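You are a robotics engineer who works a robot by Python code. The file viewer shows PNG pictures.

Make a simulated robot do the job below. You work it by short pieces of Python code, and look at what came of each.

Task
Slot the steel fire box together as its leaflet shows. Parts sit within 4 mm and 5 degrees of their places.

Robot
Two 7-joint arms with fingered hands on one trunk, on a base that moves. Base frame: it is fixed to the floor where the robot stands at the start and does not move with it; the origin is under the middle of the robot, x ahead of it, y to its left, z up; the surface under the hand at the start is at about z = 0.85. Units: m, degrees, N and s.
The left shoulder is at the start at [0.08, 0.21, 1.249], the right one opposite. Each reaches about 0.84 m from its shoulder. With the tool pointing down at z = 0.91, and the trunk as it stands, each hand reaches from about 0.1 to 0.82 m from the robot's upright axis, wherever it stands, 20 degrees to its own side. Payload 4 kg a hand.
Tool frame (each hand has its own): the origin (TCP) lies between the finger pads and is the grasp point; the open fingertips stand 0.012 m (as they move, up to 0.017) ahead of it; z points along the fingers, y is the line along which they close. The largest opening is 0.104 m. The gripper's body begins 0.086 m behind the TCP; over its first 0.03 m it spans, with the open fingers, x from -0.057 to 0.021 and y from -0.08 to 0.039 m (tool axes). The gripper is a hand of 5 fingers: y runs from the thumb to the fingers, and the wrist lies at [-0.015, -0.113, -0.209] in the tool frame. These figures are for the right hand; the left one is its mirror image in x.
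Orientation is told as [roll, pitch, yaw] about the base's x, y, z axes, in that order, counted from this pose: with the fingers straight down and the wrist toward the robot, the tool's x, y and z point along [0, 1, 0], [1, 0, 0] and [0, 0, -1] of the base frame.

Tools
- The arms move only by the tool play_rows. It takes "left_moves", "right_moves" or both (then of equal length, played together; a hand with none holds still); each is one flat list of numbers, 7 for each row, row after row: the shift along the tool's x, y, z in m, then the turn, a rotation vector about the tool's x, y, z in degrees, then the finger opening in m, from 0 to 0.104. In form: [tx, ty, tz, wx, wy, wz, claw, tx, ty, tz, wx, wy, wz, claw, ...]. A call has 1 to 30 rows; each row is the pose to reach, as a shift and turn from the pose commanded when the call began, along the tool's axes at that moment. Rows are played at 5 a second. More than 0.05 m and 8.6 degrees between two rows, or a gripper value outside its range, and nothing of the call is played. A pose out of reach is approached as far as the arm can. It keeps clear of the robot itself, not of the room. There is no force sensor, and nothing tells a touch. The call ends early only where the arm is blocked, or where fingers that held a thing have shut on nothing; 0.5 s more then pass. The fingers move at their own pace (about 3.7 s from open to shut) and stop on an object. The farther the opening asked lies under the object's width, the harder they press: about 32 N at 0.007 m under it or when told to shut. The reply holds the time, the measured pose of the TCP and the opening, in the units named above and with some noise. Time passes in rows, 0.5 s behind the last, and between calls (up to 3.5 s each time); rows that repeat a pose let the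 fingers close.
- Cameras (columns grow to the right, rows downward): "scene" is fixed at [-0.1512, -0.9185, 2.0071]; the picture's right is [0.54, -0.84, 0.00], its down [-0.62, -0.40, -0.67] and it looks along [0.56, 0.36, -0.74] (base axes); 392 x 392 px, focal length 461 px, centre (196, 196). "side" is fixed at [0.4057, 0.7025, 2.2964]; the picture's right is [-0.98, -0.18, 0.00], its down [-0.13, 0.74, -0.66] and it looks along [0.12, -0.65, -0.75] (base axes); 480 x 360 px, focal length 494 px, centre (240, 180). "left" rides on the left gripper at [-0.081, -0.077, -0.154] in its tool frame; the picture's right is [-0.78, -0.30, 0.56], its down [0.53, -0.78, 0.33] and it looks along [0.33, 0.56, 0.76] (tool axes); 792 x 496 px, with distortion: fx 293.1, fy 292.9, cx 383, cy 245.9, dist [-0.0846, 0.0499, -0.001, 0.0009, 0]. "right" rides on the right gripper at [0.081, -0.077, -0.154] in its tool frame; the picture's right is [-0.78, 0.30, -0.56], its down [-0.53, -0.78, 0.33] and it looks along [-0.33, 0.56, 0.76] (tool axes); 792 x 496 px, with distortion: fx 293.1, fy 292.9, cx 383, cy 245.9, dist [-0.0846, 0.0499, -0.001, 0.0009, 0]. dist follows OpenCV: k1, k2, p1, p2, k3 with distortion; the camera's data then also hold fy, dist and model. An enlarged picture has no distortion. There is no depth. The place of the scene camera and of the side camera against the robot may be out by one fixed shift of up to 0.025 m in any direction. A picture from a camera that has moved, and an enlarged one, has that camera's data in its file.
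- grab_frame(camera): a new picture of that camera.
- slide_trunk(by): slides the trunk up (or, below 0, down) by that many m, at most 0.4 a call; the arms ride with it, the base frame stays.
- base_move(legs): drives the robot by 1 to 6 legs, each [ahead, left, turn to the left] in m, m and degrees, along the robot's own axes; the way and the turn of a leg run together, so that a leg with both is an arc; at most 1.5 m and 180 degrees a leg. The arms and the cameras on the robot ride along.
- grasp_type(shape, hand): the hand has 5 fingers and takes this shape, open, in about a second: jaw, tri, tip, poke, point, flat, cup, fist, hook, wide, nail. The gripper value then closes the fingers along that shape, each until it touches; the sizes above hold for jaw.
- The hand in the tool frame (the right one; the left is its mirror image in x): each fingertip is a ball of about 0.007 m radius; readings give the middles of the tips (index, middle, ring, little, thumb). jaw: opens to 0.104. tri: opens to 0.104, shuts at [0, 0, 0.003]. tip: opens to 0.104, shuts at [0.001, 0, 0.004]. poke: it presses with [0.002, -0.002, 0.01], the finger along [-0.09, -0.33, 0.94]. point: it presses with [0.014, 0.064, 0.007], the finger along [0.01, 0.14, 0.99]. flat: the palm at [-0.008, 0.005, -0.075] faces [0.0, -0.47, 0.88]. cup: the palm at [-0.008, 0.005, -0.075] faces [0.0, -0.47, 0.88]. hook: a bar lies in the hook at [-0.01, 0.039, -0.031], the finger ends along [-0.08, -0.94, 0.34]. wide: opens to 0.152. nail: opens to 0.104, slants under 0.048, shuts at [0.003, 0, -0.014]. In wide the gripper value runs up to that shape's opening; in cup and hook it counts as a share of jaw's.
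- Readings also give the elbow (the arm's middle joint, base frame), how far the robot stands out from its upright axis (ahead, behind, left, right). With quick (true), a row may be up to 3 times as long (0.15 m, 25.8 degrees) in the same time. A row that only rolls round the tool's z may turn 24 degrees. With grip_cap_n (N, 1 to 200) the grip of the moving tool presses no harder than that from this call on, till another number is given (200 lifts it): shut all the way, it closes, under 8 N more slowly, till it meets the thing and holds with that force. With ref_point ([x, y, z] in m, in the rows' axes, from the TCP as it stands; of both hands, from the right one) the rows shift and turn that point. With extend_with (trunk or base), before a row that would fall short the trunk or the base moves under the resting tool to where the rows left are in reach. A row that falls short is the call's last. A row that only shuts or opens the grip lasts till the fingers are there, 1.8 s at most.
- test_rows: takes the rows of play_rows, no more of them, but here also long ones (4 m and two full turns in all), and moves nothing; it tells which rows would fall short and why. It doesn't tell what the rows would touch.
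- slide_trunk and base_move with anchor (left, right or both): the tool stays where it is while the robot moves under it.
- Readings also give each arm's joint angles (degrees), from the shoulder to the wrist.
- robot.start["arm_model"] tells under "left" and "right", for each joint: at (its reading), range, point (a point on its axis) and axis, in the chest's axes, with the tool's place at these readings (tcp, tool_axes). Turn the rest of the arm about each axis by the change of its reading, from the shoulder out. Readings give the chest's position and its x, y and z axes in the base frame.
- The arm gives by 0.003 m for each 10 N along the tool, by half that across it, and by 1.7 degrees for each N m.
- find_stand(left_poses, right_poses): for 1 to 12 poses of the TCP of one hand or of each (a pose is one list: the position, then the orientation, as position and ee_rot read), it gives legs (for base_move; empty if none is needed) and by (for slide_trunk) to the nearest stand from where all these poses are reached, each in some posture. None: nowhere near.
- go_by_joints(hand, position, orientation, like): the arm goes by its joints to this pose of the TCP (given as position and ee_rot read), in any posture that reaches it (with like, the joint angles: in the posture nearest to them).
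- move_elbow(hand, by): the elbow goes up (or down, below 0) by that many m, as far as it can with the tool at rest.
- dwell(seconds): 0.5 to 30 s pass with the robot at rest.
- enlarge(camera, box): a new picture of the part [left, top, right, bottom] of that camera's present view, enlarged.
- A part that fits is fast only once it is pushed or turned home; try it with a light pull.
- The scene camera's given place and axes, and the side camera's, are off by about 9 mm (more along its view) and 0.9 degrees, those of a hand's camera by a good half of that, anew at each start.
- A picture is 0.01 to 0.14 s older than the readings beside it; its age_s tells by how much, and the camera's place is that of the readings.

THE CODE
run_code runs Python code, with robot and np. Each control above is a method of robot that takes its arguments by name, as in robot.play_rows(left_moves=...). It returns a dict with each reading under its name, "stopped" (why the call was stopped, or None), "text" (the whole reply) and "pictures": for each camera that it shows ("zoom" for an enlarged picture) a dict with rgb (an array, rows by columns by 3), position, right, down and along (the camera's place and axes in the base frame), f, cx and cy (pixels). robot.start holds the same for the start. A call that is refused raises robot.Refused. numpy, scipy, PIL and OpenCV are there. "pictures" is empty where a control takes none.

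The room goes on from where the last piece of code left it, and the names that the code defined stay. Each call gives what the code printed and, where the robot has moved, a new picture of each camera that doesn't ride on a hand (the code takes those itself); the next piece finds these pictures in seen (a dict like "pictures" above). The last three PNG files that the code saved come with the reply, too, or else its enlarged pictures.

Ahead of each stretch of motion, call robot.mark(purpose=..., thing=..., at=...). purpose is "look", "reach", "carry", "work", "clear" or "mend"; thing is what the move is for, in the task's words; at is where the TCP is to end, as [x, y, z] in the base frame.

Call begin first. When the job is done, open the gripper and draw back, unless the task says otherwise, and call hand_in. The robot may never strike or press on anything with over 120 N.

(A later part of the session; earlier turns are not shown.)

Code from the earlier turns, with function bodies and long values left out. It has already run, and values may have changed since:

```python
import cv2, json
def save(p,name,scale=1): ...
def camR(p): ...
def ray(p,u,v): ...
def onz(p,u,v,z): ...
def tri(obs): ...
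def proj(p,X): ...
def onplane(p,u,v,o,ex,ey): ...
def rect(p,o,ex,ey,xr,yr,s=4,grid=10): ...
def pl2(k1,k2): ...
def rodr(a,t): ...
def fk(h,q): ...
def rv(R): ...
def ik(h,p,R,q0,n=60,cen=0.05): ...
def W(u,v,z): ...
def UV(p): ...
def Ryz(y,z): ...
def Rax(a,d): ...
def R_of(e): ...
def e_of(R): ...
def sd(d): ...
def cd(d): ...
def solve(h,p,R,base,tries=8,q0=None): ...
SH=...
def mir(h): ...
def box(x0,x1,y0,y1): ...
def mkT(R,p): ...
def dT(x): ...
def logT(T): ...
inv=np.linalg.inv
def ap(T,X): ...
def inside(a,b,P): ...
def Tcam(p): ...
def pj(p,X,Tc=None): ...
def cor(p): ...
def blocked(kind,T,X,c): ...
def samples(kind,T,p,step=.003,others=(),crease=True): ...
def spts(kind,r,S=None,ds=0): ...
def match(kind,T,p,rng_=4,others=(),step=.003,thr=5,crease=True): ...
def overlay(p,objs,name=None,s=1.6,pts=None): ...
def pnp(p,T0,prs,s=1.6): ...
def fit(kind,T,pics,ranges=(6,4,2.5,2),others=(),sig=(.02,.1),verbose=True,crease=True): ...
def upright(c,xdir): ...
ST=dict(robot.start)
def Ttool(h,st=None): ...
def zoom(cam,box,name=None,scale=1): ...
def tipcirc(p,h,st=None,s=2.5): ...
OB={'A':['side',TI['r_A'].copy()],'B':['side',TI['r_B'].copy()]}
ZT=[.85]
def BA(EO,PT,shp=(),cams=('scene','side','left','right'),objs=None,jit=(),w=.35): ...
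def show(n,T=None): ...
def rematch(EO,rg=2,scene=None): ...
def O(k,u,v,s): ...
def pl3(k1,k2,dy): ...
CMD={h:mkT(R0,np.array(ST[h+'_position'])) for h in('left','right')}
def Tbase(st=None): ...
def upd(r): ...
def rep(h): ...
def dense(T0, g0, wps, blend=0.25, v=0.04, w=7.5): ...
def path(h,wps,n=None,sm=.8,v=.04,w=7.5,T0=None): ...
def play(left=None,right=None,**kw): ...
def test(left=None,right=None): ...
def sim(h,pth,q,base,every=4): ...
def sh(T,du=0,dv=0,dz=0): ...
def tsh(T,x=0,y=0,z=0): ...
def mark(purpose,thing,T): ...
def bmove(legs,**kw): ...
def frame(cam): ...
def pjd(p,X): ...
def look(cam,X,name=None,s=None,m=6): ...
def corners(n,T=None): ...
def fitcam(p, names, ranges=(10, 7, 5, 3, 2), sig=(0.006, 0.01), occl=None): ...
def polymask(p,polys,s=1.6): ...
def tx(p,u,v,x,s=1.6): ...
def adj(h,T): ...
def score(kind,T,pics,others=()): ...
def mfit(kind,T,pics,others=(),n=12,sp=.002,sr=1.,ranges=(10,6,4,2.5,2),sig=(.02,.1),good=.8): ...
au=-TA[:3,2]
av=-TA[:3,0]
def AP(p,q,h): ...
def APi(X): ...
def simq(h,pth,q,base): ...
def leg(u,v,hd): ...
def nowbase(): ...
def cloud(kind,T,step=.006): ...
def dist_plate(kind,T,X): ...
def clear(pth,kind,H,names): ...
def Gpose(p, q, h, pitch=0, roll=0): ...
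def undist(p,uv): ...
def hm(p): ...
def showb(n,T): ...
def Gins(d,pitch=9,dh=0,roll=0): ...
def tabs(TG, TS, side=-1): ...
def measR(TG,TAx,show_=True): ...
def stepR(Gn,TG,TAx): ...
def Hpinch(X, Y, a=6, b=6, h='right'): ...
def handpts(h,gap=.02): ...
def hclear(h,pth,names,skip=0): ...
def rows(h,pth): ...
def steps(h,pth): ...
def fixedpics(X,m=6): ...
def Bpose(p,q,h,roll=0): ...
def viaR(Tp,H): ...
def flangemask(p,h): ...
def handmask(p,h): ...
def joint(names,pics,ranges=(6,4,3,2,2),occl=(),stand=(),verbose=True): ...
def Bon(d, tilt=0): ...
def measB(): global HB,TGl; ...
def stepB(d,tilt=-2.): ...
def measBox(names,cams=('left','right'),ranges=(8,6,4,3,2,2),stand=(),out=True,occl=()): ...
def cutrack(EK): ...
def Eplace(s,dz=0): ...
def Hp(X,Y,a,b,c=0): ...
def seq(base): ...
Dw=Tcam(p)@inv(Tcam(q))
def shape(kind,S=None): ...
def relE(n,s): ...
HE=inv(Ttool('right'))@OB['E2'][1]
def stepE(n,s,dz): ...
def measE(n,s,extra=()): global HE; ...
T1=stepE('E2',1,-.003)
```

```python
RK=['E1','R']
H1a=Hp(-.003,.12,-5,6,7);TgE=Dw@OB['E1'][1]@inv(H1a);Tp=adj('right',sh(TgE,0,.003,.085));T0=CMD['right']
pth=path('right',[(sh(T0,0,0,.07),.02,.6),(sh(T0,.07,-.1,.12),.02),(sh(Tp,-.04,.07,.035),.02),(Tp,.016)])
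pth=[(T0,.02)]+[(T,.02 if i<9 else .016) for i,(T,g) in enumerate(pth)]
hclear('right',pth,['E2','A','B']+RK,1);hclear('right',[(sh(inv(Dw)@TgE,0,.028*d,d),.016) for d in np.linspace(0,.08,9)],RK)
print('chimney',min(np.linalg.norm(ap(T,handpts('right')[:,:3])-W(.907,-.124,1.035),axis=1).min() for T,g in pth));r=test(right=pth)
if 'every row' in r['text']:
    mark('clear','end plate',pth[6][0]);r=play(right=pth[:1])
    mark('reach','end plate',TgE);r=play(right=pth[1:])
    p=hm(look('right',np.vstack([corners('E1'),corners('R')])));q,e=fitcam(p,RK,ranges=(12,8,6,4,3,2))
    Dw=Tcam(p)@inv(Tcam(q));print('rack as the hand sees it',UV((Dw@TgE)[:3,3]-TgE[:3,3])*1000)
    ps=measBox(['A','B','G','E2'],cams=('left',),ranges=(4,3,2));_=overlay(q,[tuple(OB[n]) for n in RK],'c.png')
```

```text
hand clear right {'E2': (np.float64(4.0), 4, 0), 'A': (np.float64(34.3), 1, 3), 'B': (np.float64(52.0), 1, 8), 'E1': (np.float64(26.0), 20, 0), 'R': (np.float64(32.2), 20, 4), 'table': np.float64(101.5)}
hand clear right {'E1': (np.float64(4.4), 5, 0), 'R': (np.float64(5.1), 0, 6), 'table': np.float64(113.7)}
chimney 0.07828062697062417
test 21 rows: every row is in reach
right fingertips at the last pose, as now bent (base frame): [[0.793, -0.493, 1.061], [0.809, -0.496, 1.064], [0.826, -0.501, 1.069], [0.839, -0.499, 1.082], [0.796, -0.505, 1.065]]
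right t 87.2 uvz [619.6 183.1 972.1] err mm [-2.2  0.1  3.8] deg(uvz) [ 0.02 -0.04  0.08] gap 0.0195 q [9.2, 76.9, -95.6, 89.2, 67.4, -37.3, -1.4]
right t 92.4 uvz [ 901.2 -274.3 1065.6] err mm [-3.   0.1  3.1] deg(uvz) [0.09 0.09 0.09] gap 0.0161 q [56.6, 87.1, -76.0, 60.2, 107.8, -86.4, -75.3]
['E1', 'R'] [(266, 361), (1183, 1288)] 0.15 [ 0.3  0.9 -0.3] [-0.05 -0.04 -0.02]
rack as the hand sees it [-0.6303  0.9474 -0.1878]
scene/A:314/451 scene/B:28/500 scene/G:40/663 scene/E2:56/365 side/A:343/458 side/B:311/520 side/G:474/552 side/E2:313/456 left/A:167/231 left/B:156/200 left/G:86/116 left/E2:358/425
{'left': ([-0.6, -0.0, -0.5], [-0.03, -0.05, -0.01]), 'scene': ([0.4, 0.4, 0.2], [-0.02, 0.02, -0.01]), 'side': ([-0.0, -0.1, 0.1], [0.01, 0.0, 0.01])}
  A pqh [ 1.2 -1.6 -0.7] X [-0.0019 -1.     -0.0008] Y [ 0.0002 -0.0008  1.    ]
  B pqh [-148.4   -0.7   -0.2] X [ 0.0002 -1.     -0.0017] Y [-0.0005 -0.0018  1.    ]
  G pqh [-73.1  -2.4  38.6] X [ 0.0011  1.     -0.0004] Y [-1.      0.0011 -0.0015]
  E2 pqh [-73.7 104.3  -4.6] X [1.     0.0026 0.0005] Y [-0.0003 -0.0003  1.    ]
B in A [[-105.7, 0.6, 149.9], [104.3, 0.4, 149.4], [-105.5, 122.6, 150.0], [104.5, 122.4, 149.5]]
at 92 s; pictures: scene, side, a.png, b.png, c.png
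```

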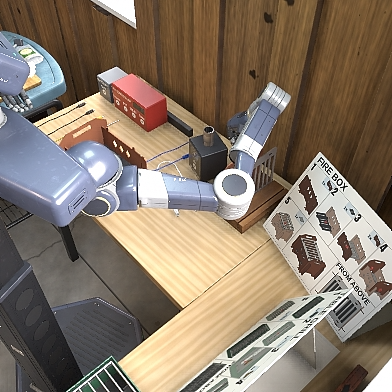

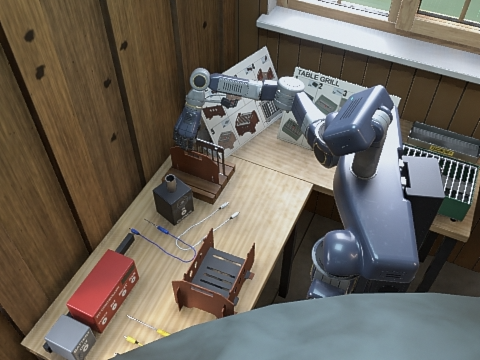

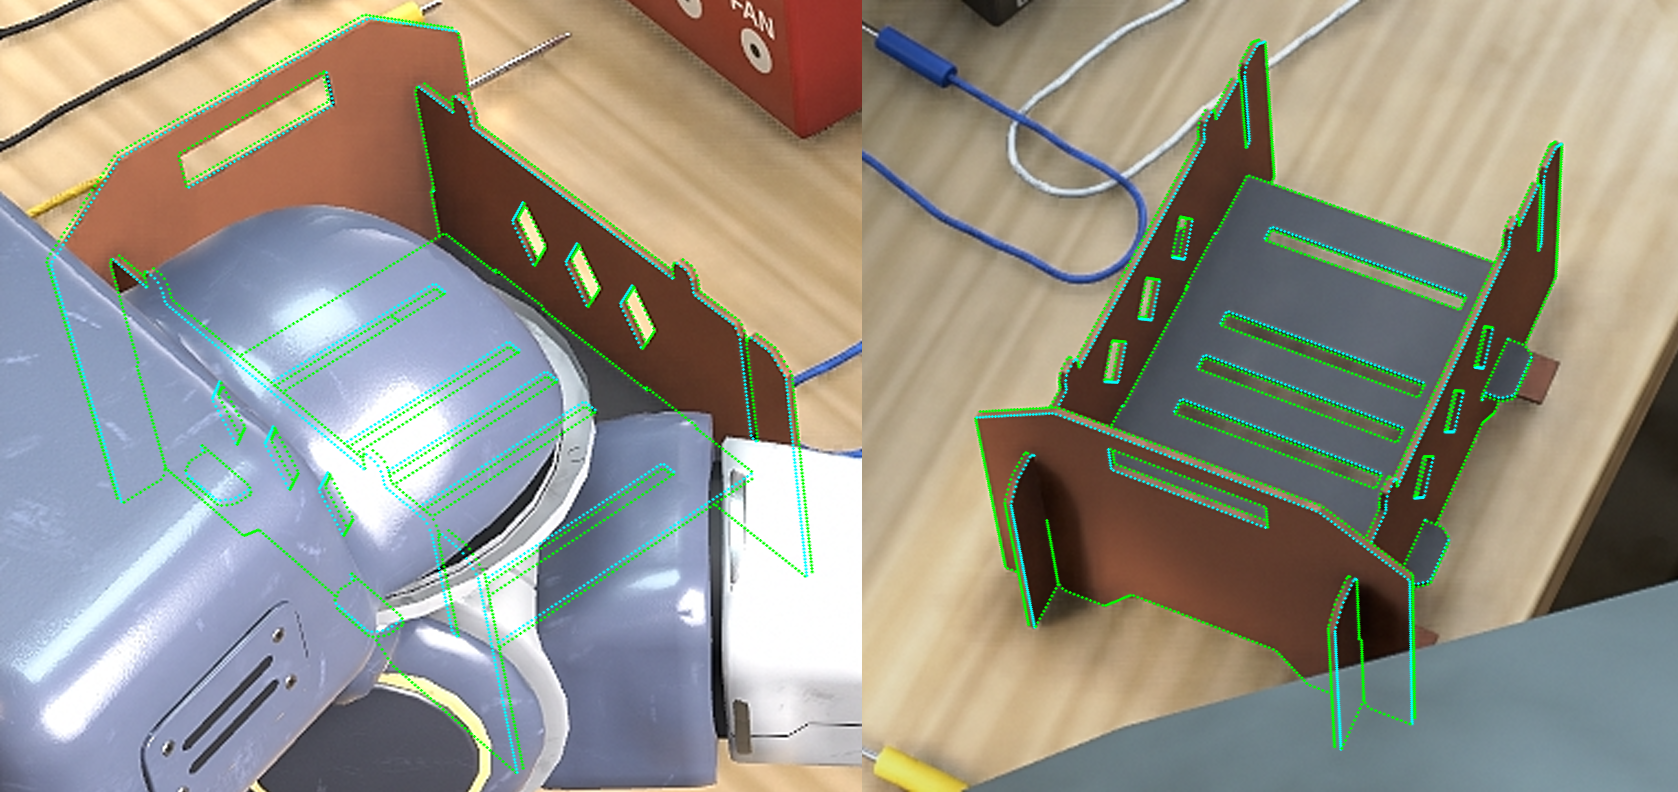

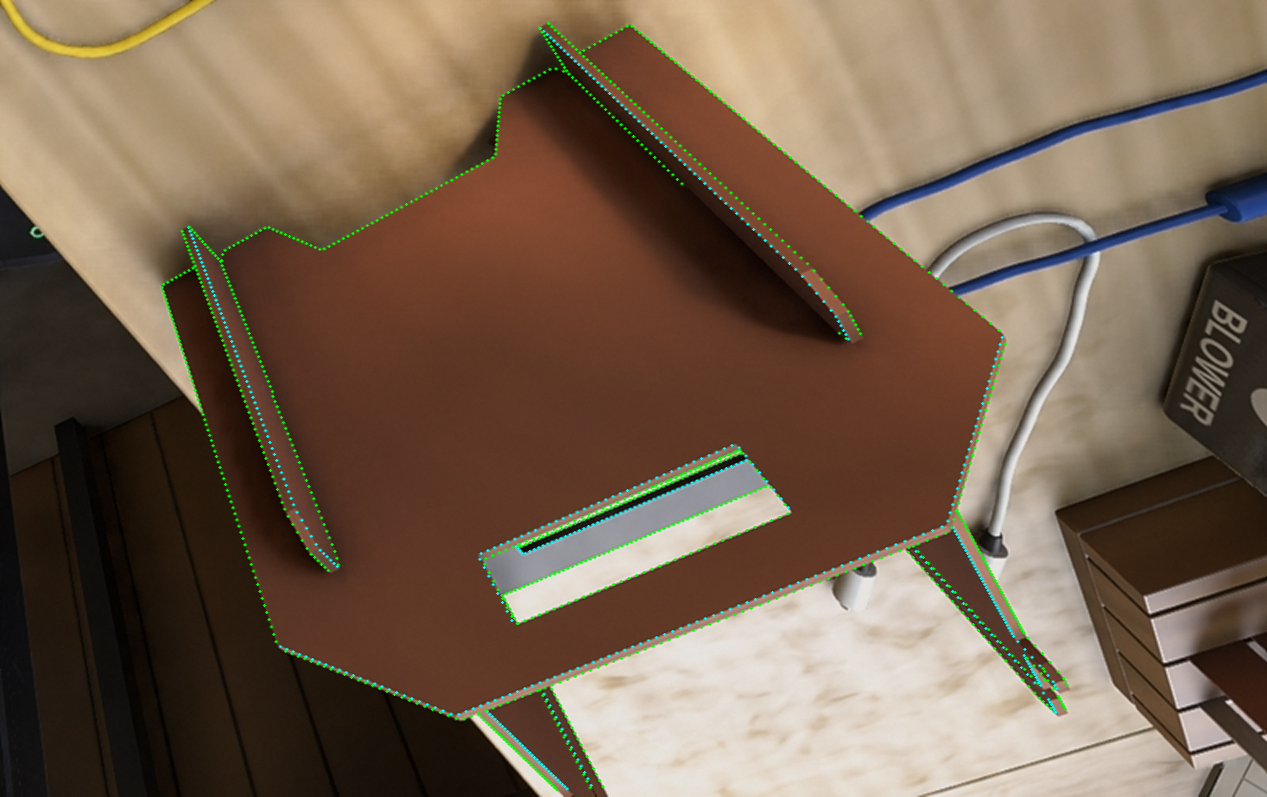

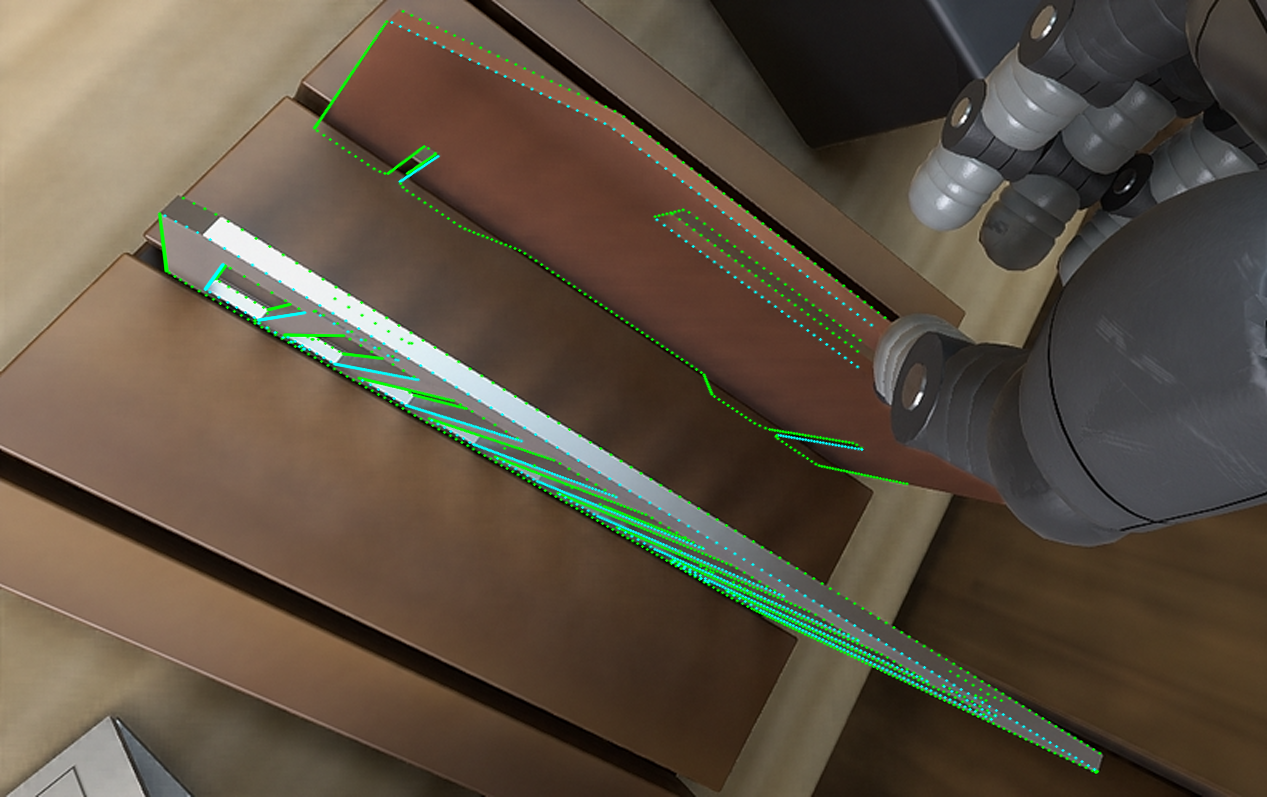

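```python
EE=[[p,'E2',match(*OB['E2'],p,4,[tuple(OB[k]) for k in'ABG'])] for p in ps[1:]];S0=dict(SH);T_=OB['E2'][1].copy();zt=ZT[0]
BA(EE,[],shp=['eb','eah'],cams=[],jit=[ps[2]['grp']]);ZT[0]=zt;OB['E2'][1]=T_;SHfit=dict(SH);SH.update(S0)
TE=Dw@OB['E1'][1];Ta=adj('right',sh(TE@inv(H1a),0,.001,0));H1=Hp(-.003,.12,-1,9,8);Tc_=adj('right',TE@inv(H1))
Tm=path('right',[(Tc_,0)],n=2,sm=0,T0=Ta)[0][0]
mark('reach','end plate',Tc_)
r=play(right=path('right',[(sh(Ta,0,.002,.06),.016),(Ta,.016)],v=.02)+[(Tm,.012),(Tc_,.007),(Tc_,0.)]);print(ST['right_fingertips'])
p=hm(look('right',corners('E1')));T=mfit('end',TE,[p],others=[tuple(OB['R'])],n=4,sp=.001,sr=.5,good=.55);H1=inv(Ttool('right'))@T;print(H1);show('E1',T)
_=overlay(p,[('end',T)],'a.png')
H1s=Hp(-.003,.12,8,10,8);T0=CMD['right'];Pr=adj('right',Eplace(-1,.155)@inv(H1s));Tu=adj('right',sh(TE,0,.008,.075)@inv(H1s))
pth=path('right',[(sh(T0,0,0.001,.028),0.,.35),(Tu,0.,.45),(sh(Tu,-.11,.005,.075),0.),(sh(Tu,-.23,.05,.095),0.),(sh(Pr,0,-.06,.012),0.),(Pr,0.,.7)],v=.04)
clear(pth,'end',H1,['R','A','B']);clear(pth,'end',H1s,['R','A','B']);hclear('right',pth,['R']);print('chimney',min(dist_plate('end',T@H1s,W(.907,-.124,1.03)[None]).min() for T,g in pth));r=test(right=pth)
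```

```text
cost 3.2 n 799 zt 0.85 {'eb': np.float64(1.75), 'eah': np.float64(23.74)}
  jit l92.4 [-0.2 -0.1  0.1] [ 0.02 -0.07  0.01]
  E2 uvz [621.2 184.8 847.5] X [0.9986 0.0532 0.0016] Y [-0.0017  0.0006  1.    ]
right t 95.2 uvz [ 900.9 -278.5  980.7] err mm [-1.7  0.6  3.8] deg(uvz) [ 0.09 -0.16 -0.14] gap 0.0051 q [58.1, 77.2, -79.1, 58.5, 105.6, -80.7, -85.9]
[[0.0058, 0.0078, 0.0025], [-0.0111, 0.0073, 0.0019], [-0.0264, 0.0067, 0.0], [-0.0432, 0.0073, -0.0121], [0.0007, -0.0042, -0.0005]]
end score 0.7 tries 2
[[-0.9782 -0.1452  0.1484  0.0155]
 [-0.1472 -0.0192 -0.9889  0.0051]
 [ 0.1464 -0.9892 -0.0025  0.1194]
 [ 0.      0.      0.      1.    ]]
  E1 uvz [ 902.4 -281.3  860.3] X [ 1.     -0.005  -0.0008] Y [0.0011 0.0477 0.9989]
clear mm {'R': 49, 'A': 22, 'B': 29} table 6
clear mm {'R': 28, 'A': 31, 'B': 31} table 6
hand clear right {'R': (np.float64(4.8), 0, 6), 'table': np.float64(112.9)}
chimney 0.13888475607327086
test 20 rows: every row is in reach
right fingertips at the last pose, as now bent (base frame): [[0.593, -0.181, 1.123], [0.61, -0.183, 1.126], [0.626, -0.185, 1.13], [0.64, -0.185, 1.144], [0.598, -0.193, 1.125]]
at 95 s; pictures: scene, side, a.png
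```

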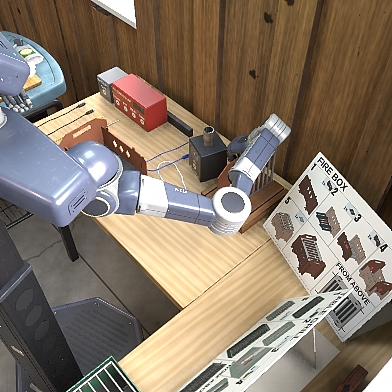

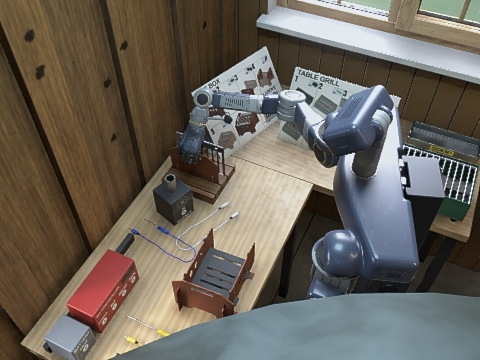

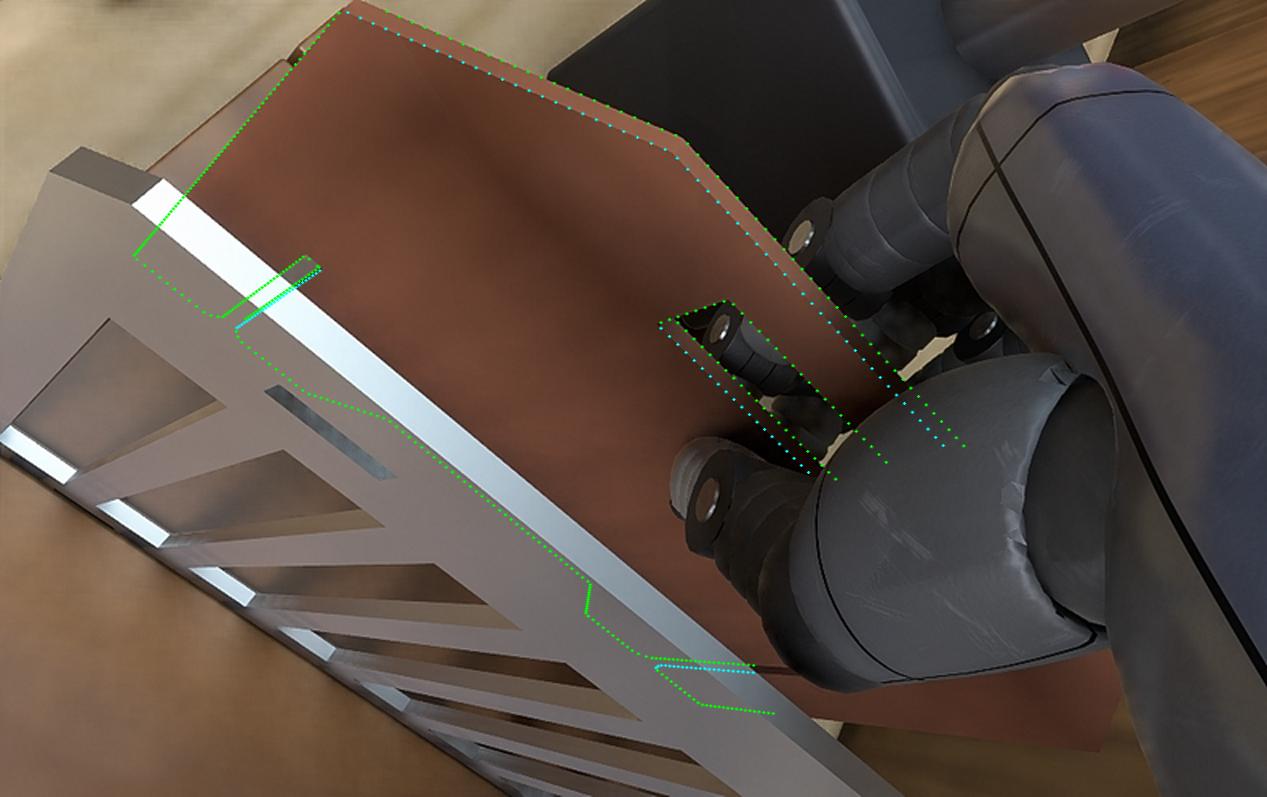

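```python
mark('carry','end plate',Eplace(-1)@inv(H1s))
r=play(right=pth);print(UV(ST['right_elbow']))
T=Ttool('right')@H1s;pE=hm(look('right',corners('E1',T),m=25));T=mfit('end',T,[pE],n=10,sp=.002,sr=2,good=.72,ranges=(20,14,10,6,4,2.5,2));HE=inv(Ttool('right'))@T;print(HE)
_hm1=hm
def hm(p):
    _hm1(p)
    if p['cam'] in('scene','side'):
        c=np.array(ST['chest position']);Rc=np.array(ST['chest axes']).T;S=np.random.default_rng(1).normal(size=(150,3));S/=np.linalg.norm(S,axis=1)[:,None];m=np.zeros(p['rgb'].shape[:2],np.uint8)
        for a,b,r_ in[(c+Rc@[.077,-.208,0],np.array(ST['right_elbow']),.06),(c+Rc@[.077,-.208,0],c+Rc@[.077,-.208,.07],.075),(c+Rc@[0,-.2,.12],c+Rc@[0,.2,.12],.1)]:
            cv2.fillConvexPoly(m,cv2.convexHull(np.clip(pj(p,np.vstack([a+r_*S,b+r_*S])),-2e4,2e4).astype(np.int32)),1)
        p['mask']|=m>0
    return p
measE('E1',-1,['E2'])
```

```text
right t 99.7 uvz [ 627.2  -24.7 1126.6] err mm [-3.1  2.1  3.3] deg(uvz) [-0.2   0.01 -0.11] gap 0.0041 q [50.4, 96.4, -76.0, 117.4, 108.4, -55.7, -20.0]
[ 0.6477 -0.4617  1.2794]
end score 0.78 tries 1
[[-0.974  -0.1525  0.1674  0.0149]
 [-0.1872  0.126  -0.9742 -0.0137]
 [ 0.1274 -0.9802 -0.1513  0.1201]
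 [ 0.      0.      0.      1.    ]]
end score 0.8 tries 1
right/A:75/194 right/B:131/253 right/G:193/233 right/E1:280/354 right/E2:111/141 right/A:73/218 right/B:139/253 right/G:200/233 right/E1:274/350 right/E2:88/116 left/A:178/232 left/B:160/200 left/G:68/105 left/E2:352/425 scene/A:26/69 scene/E1:114/144 scene/E2:65/82 side/A:290/457 side/B:288/520 side/G:423/550 side/E1:275/454 side/E2:292/456
{'left': ([-0.6, -0.5, -0.0], [-0.01, -0.03, -0.03]), 'right': ([0.0, 0.1, -0.8], [-0.05, 0.0, -0.03]), 'scene': ([0.2, 0.1, 0.1], [-0.0, 0.01, 0.0]), 'side': ([-0.2, -0.0, 0.1], [-0.0, -0.0, 0.0])}
  A pqh [ 1.8 -2.  -1.4] X [-0.0014 -1.     -0.0011] Y [-0.0007 -0.0011  1.    ]
  B pqh [-148.1   -0.7   -0.9] X [ 0.0003 -1.     -0.002 ] Y [-0.0002 -0.0021  1.    ]
  G pqh [-72.6  -2.1  38.3] X [0.0023 1.     0.0018] Y [-1.      0.0023 -0.0012]
  E1 pqh [ -76.4 -106.5  152.5] X [ 0.9999 -0.0021 -0.0157] Y [0.0159 0.0205 0.9997]
  E2 pqh [-73.2 104.4  -5.3] X [1.     0.0029 0.001 ] Y [-0.0009 -0.0012  1.    ]
slot mouths/top in place frame (along, up, to the right) [[-78.2, 155.0, 0.7], [71.7, 152.6, -0.3], [-0.7, 320.7, -3.3]]
in-hand change [-0.04 -0.02  0.03] [ 0.1 -0.7 -0.6]
B in A [[-106.1, 0.6, 150.1], [103.9, 0.4, 149.7], [-106.0, 122.6, 150.0], [104.0, 122.4, 149.7]]
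at 100 s; pictures: scene, side, a.png, b.png, c.png
```

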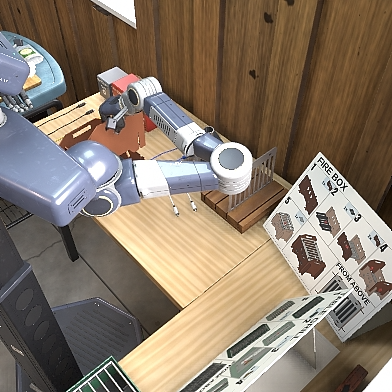

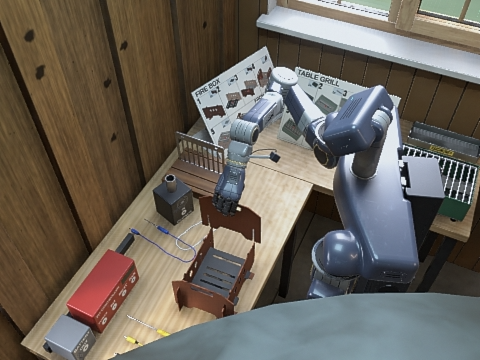

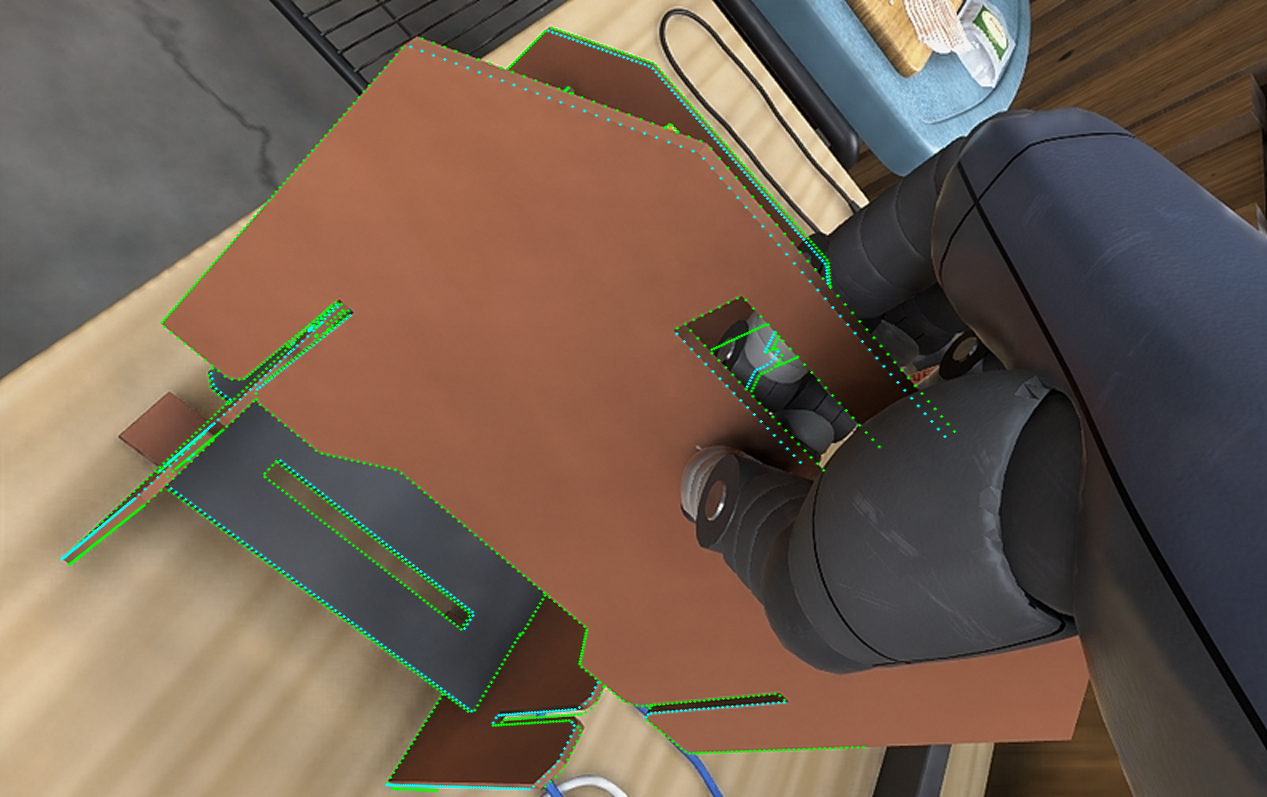

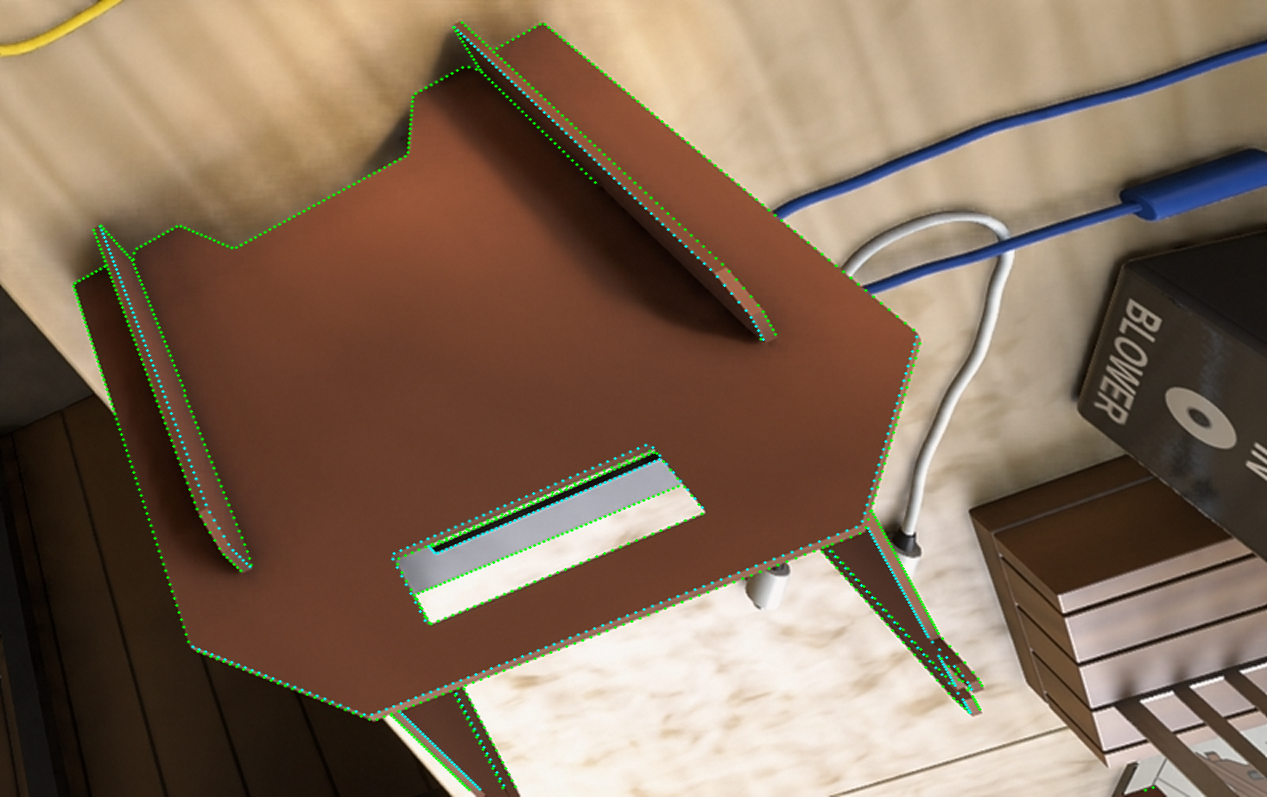

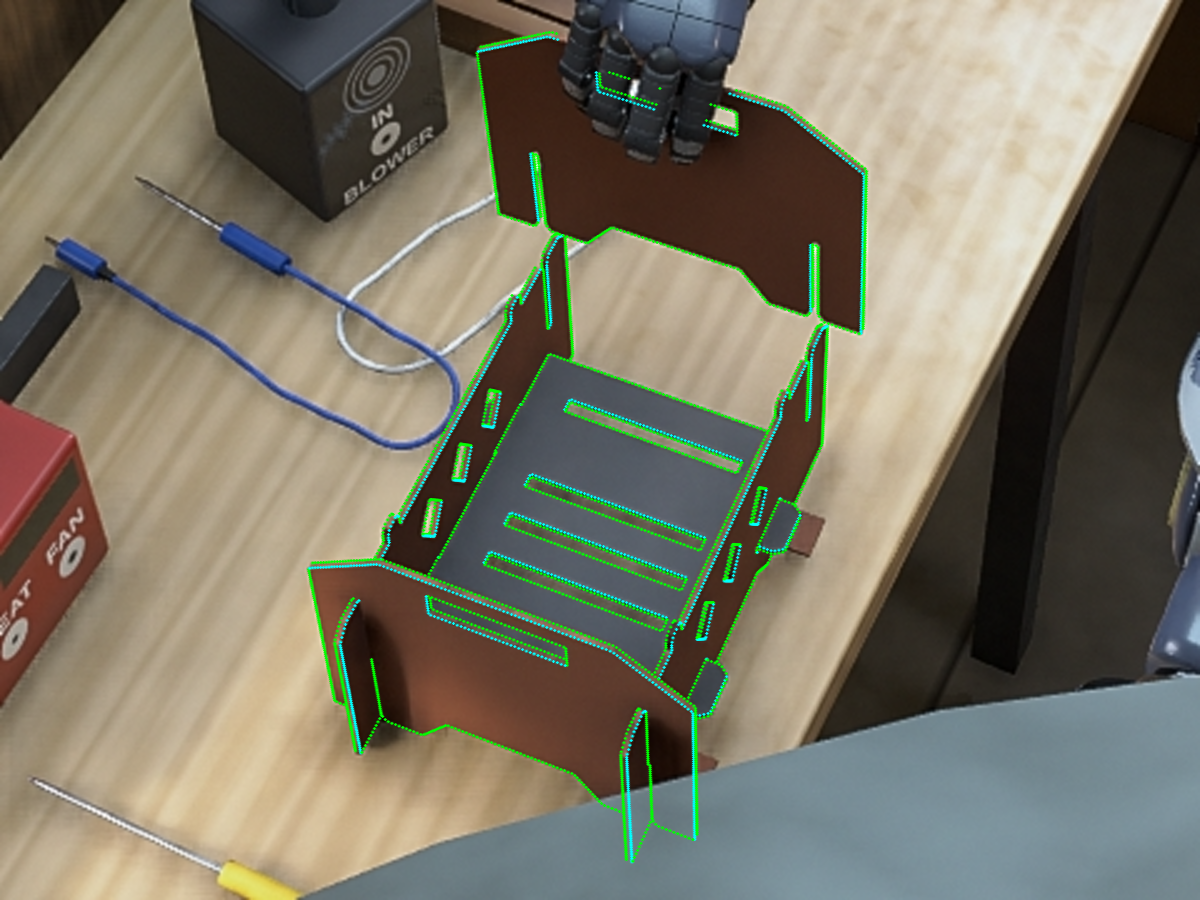

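```python
TA1=upright(AP(.0011,-.0007,0),-av-au*.0017);TB1=upright(AP(-.1484,-.0002,0),-av+au*.0003)
_joint=joint
def joint(names,pics,ranges=(6,4,3,2,2),occl=(),stand=None,verbose=True): return _joint(names,pics,ranges,occl,[n for n in'AB' if n in names],verbose)
OB['A'][1]=TA1.copy();OB['B'][1]=TB1.copy()
T1=stepE('E1',-1,.124);mark('carry','end plate',T1)
r=play(right=path('right',[(T1,0.)],v=.012));measE('E1',-1,['E2'])
```

```text
right t 101.3 uvz [ 628.2  -26.2 1097.8] err mm [-3.1  1.9  3. ] deg(uvz) [-0.4   0.07  0.15] gap 0.0036 q [51.5, 92.4, -80.8, 119.7, 102.6, -52.2, -20.8]
end score 0.81 tries 1
right/A:146/194 right/B:141/228 right/G:185/211 right/E1:278/345 right/E2:168/232 right/A:149/194 right/B:148/228 right/G:181/211 right/E1:282/346 right/E2:168/232 left/A:191/250 left/B:150/197 left/G:67/104 left/E1:35/46 left/E2:347/425 scene/A:37/64 scene/E1:106/120 scene/E2:60/71 side/A:327/450 side/B:268/499 side/G:433/549 side/E1:296/459 side/E2:288/456
{'left': ([-0.8, -0.4, 0.0], [-0.05, -0.06, 0.01]), 'right': ([-0.4, 0.4, -0.5], [-0.06, -0.08, -0.02]), 'scene': ([0.2, -0.3, -0.0], [0.01, 0.01, 0.0]), 'side': ([-0.3, -0.1, 0.1], [0.0, -0.01, 0.01])}
  A pqh [ 1.5 -0.6  0.1] X [-0.0017 -1.      0.    ] Y [ 0.     -0.0001  1.    ]
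  B pqh [-148.    -0.2    0. ] X [ 0. -1. -0.] Y [ 0.0002 -0.0001  1.    ]
  G pqh [-72.5  -1.9  38.8] X [0.0026 1.     0.0007] Y [-1.      0.0026 -0.0004]
  E1 pqh [ -74.4 -105.5  124.3] X [ 0.9998  0.0182 -0.0045] Y [0.0046 0.0027 1.    ]
  E2 pqh [-73.2 104.6  -4.7] X [1.     0.0026 0.0004] Y [-0.0002 -0.0011  1.    ]
slot mouths/top in place frame (along, up, to the right) [[-76.1, 124.6, 1.6], [73.9, 123.9, -1.5], [-0.4, 291.3, -0.4]]
in-hand change [ 0.05  0.97 -0.18] [ 0.   0.5 -0.5]
B in A [[-105.1, -0.0, 149.7], [104.9, -0.0, 149.3], [-105.1, 122.0, 149.6], [104.9, 122.0, 149.3]]
at 101 s; pictures: scene, side, a.png, b.png, c.png
```

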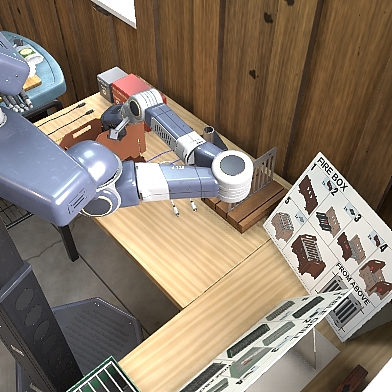

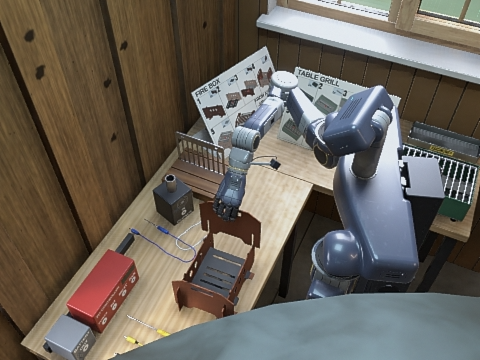

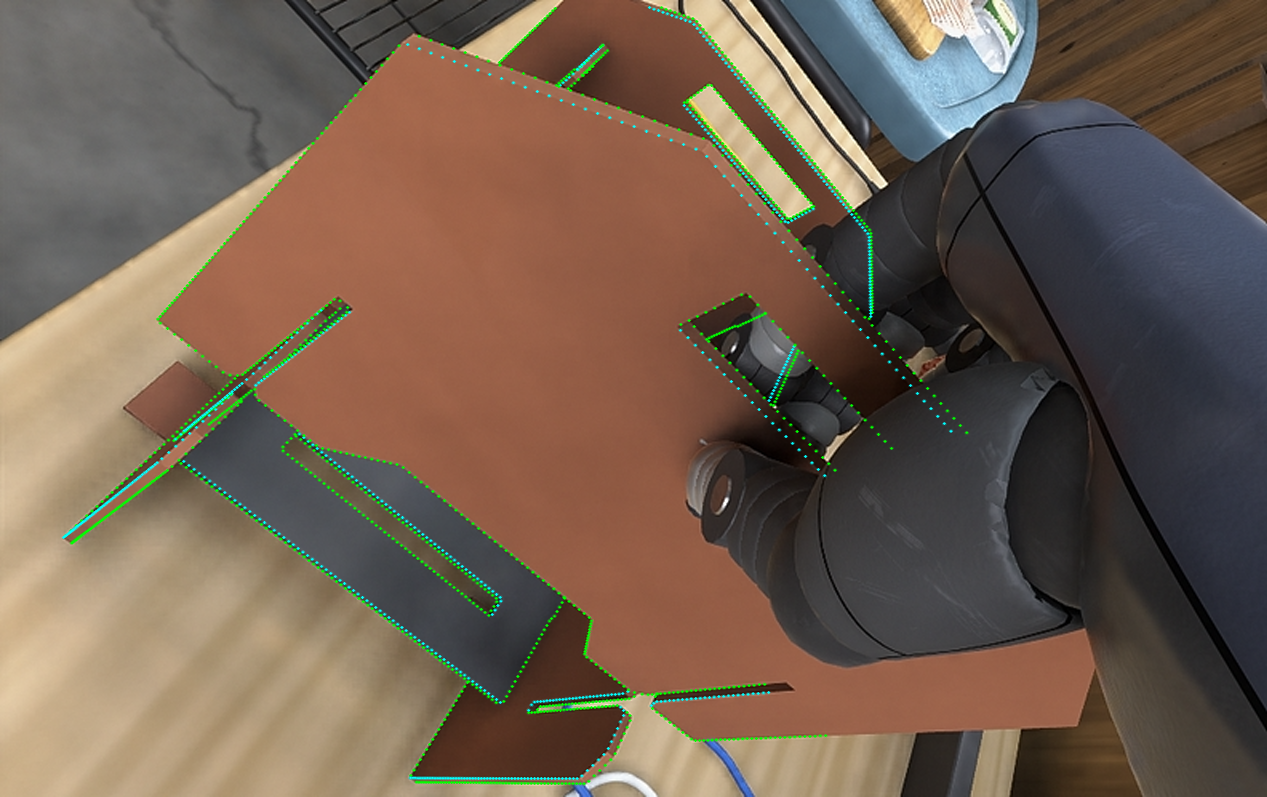

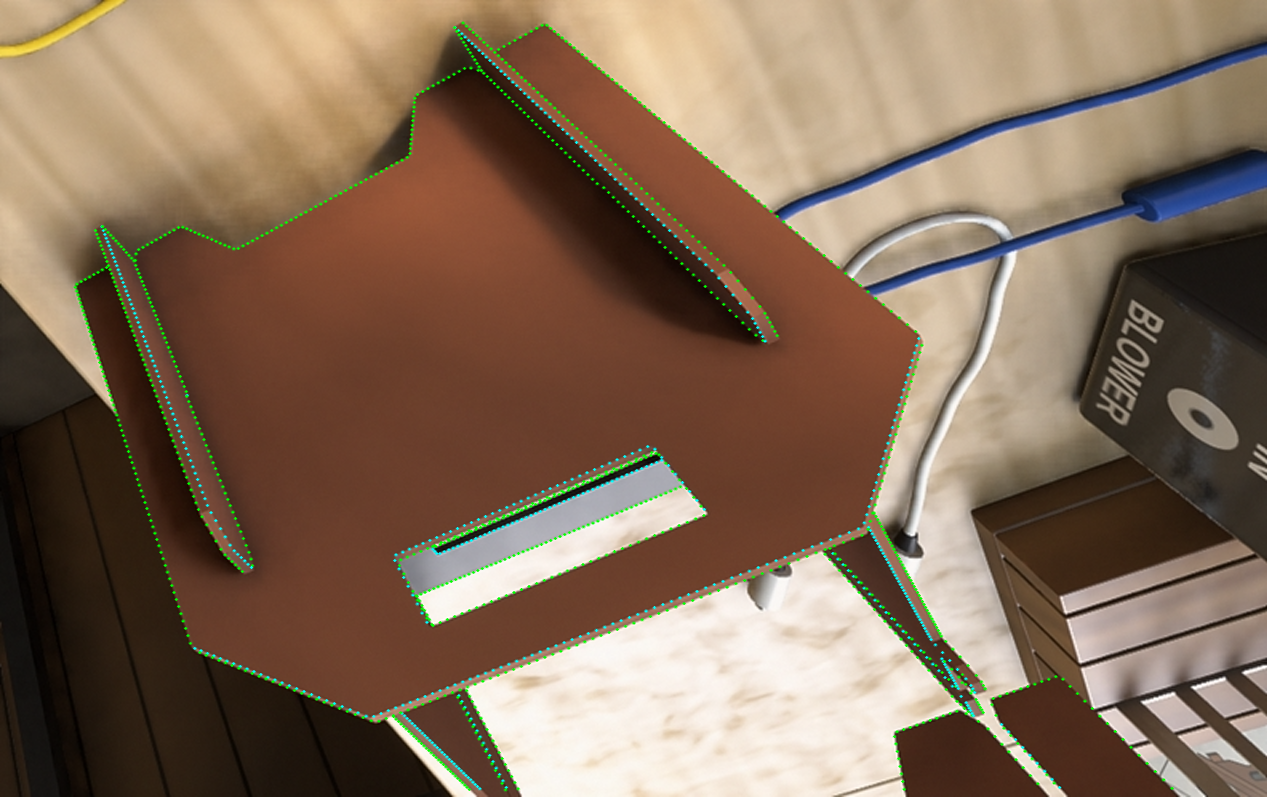

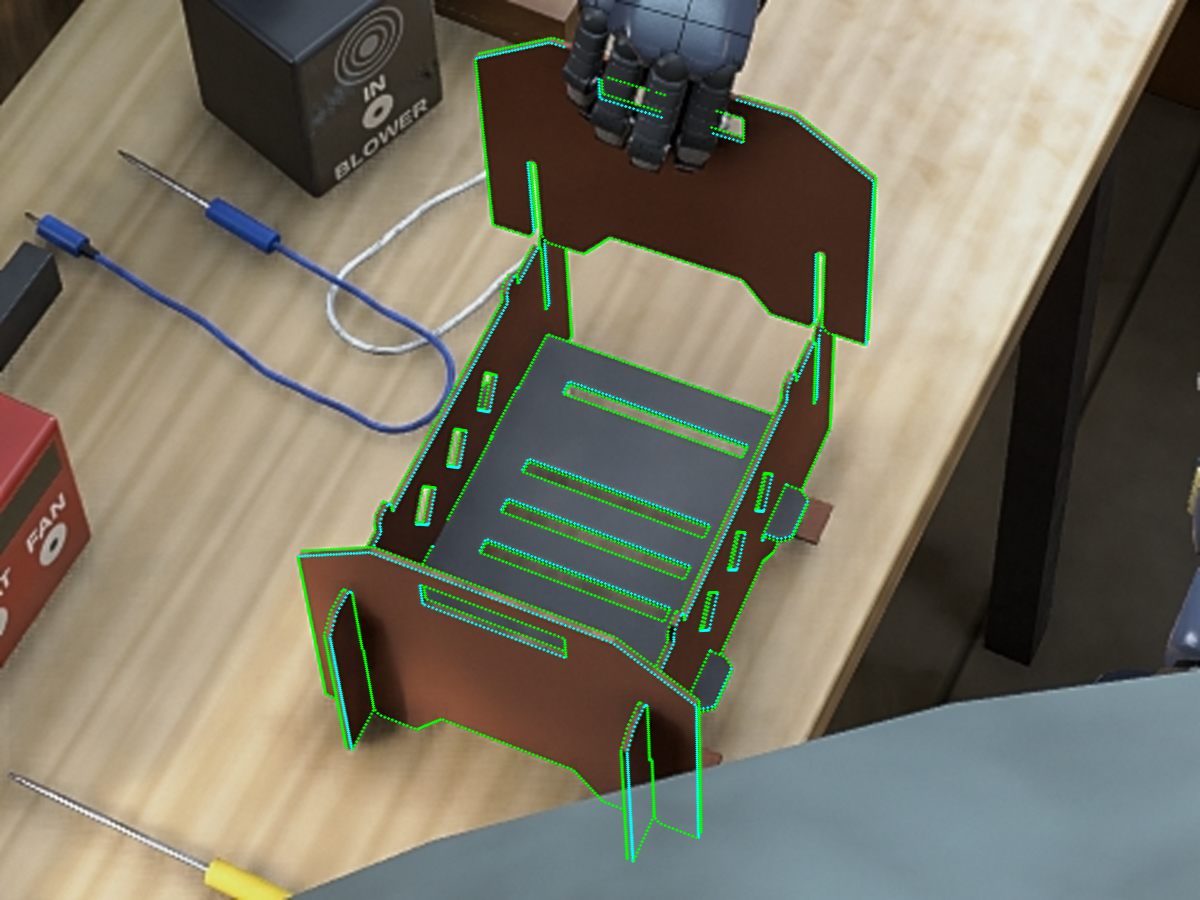

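```python
def about(p,a,d): R=Rax(a,d);return mkT(R,p-R@p)
Dt=about(AP(-.075,-.105,.10),au,-.7)
T1=Dt@stepE('E1',-1,.046);mark('work','end plate',stepE('E1',-1,-.005))
r=play(right=path('right',[(stepE('E1',-1,.119),0.,.35),(stepE('E1',-1,.11),0.,.6),(T1,0.)],v=.01,sm=.6));measE('E1',-1,['E2'])
print('grate edge in plate frame',(ap(inv(OB['E1'][1])@OB['G'][1],[[-.101,.0725,0],[-.101,-.0725,0]])*1000).round(1))
```

```text
right t 104.4 uvz [ 628.1  -26.  1019.7] err mm [-3.6  1.5  3.1] deg(uvz) [-0.1   0.01  0.  ] gap 0.0041 q [51.6, 85.8, -96.0, 120.5, 88.0, -42.5, -19.7]
end score 0.77 tries 1
right/A:103/182 right/B:149/229 right/G:77/106 right/E1:216/271 right/E2:84/108 right/A:98/182 right/B:196/300 right/G:82/106 right/E1:216/271 right/E2:152/189 left/A:163/206 left/B:120/174 left/G:66/102 left/E1:48/62 left/E2:336/425 scene/A:62/69 scene/E1:16/22 scene/E2:86/105 side/A:284/402 side/B:244/449 side/G:445/534 side/E1:226/356 side/E2:316/456
{'left': ([-1.3, -0.9, -0.0], [-0.03, -0.08, 0.0]), 'right': ([-0.1, 1.1, -1.7], [-0.12, -0.01, -0.03]), 'scene': ([-0.1, -0.3, -0.1], [0.01, -0.01, 0.0]), 'side': ([-0.4, 0.2, 0.0], [-0.02, -0.02, 0.01])}
  A pqh [1.3 0.3 0.1] X [-0.0023 -1.      0.    ] Y [ 0.0001 -0.0001  1.    ]
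  B pqh [-148.1    0.6    0. ] X [-0.0004 -1.      0.    ] Y [ 0.0002 -0.      1.    ]
  G pqh [-72.6  -1.   38.6] X [0.0012 1.     0.0015] Y [-1.      0.0012 -0.0018]
  E1 pqh [ -73.6 -105.1   46.1] X [ 1.      0.0033 -0.0056] Y [0.0057 0.0068 1.    ]
  E2 pqh [-73.3 105.5  -5. ] X [1.     0.0031 0.0006] Y [-0.0005 -0.0012  1.    ]
slot mouths/top in place frame (along, up, to the right) [[-75.1, 46.5, 0.9], [74.9, 45.6, 0.1], [0.8, 213.1, -0.7]]
in-hand change [ 0.01  0.49 -0.41] [-1.   0.6  0.3]
B in A [[-105.0, -0.0, 149.6], [105.0, -0.0, 149.2], [-105.0, 122.0, 149.6], [105.0, 122.0, 149.2]]
grate edge in plate frame [[-71.5  -8.2  -3.4]
 [ 73.4  -7.1  -2.8]]
at 104 s; pictures: scene, side, a.png, b.png, c.png
```

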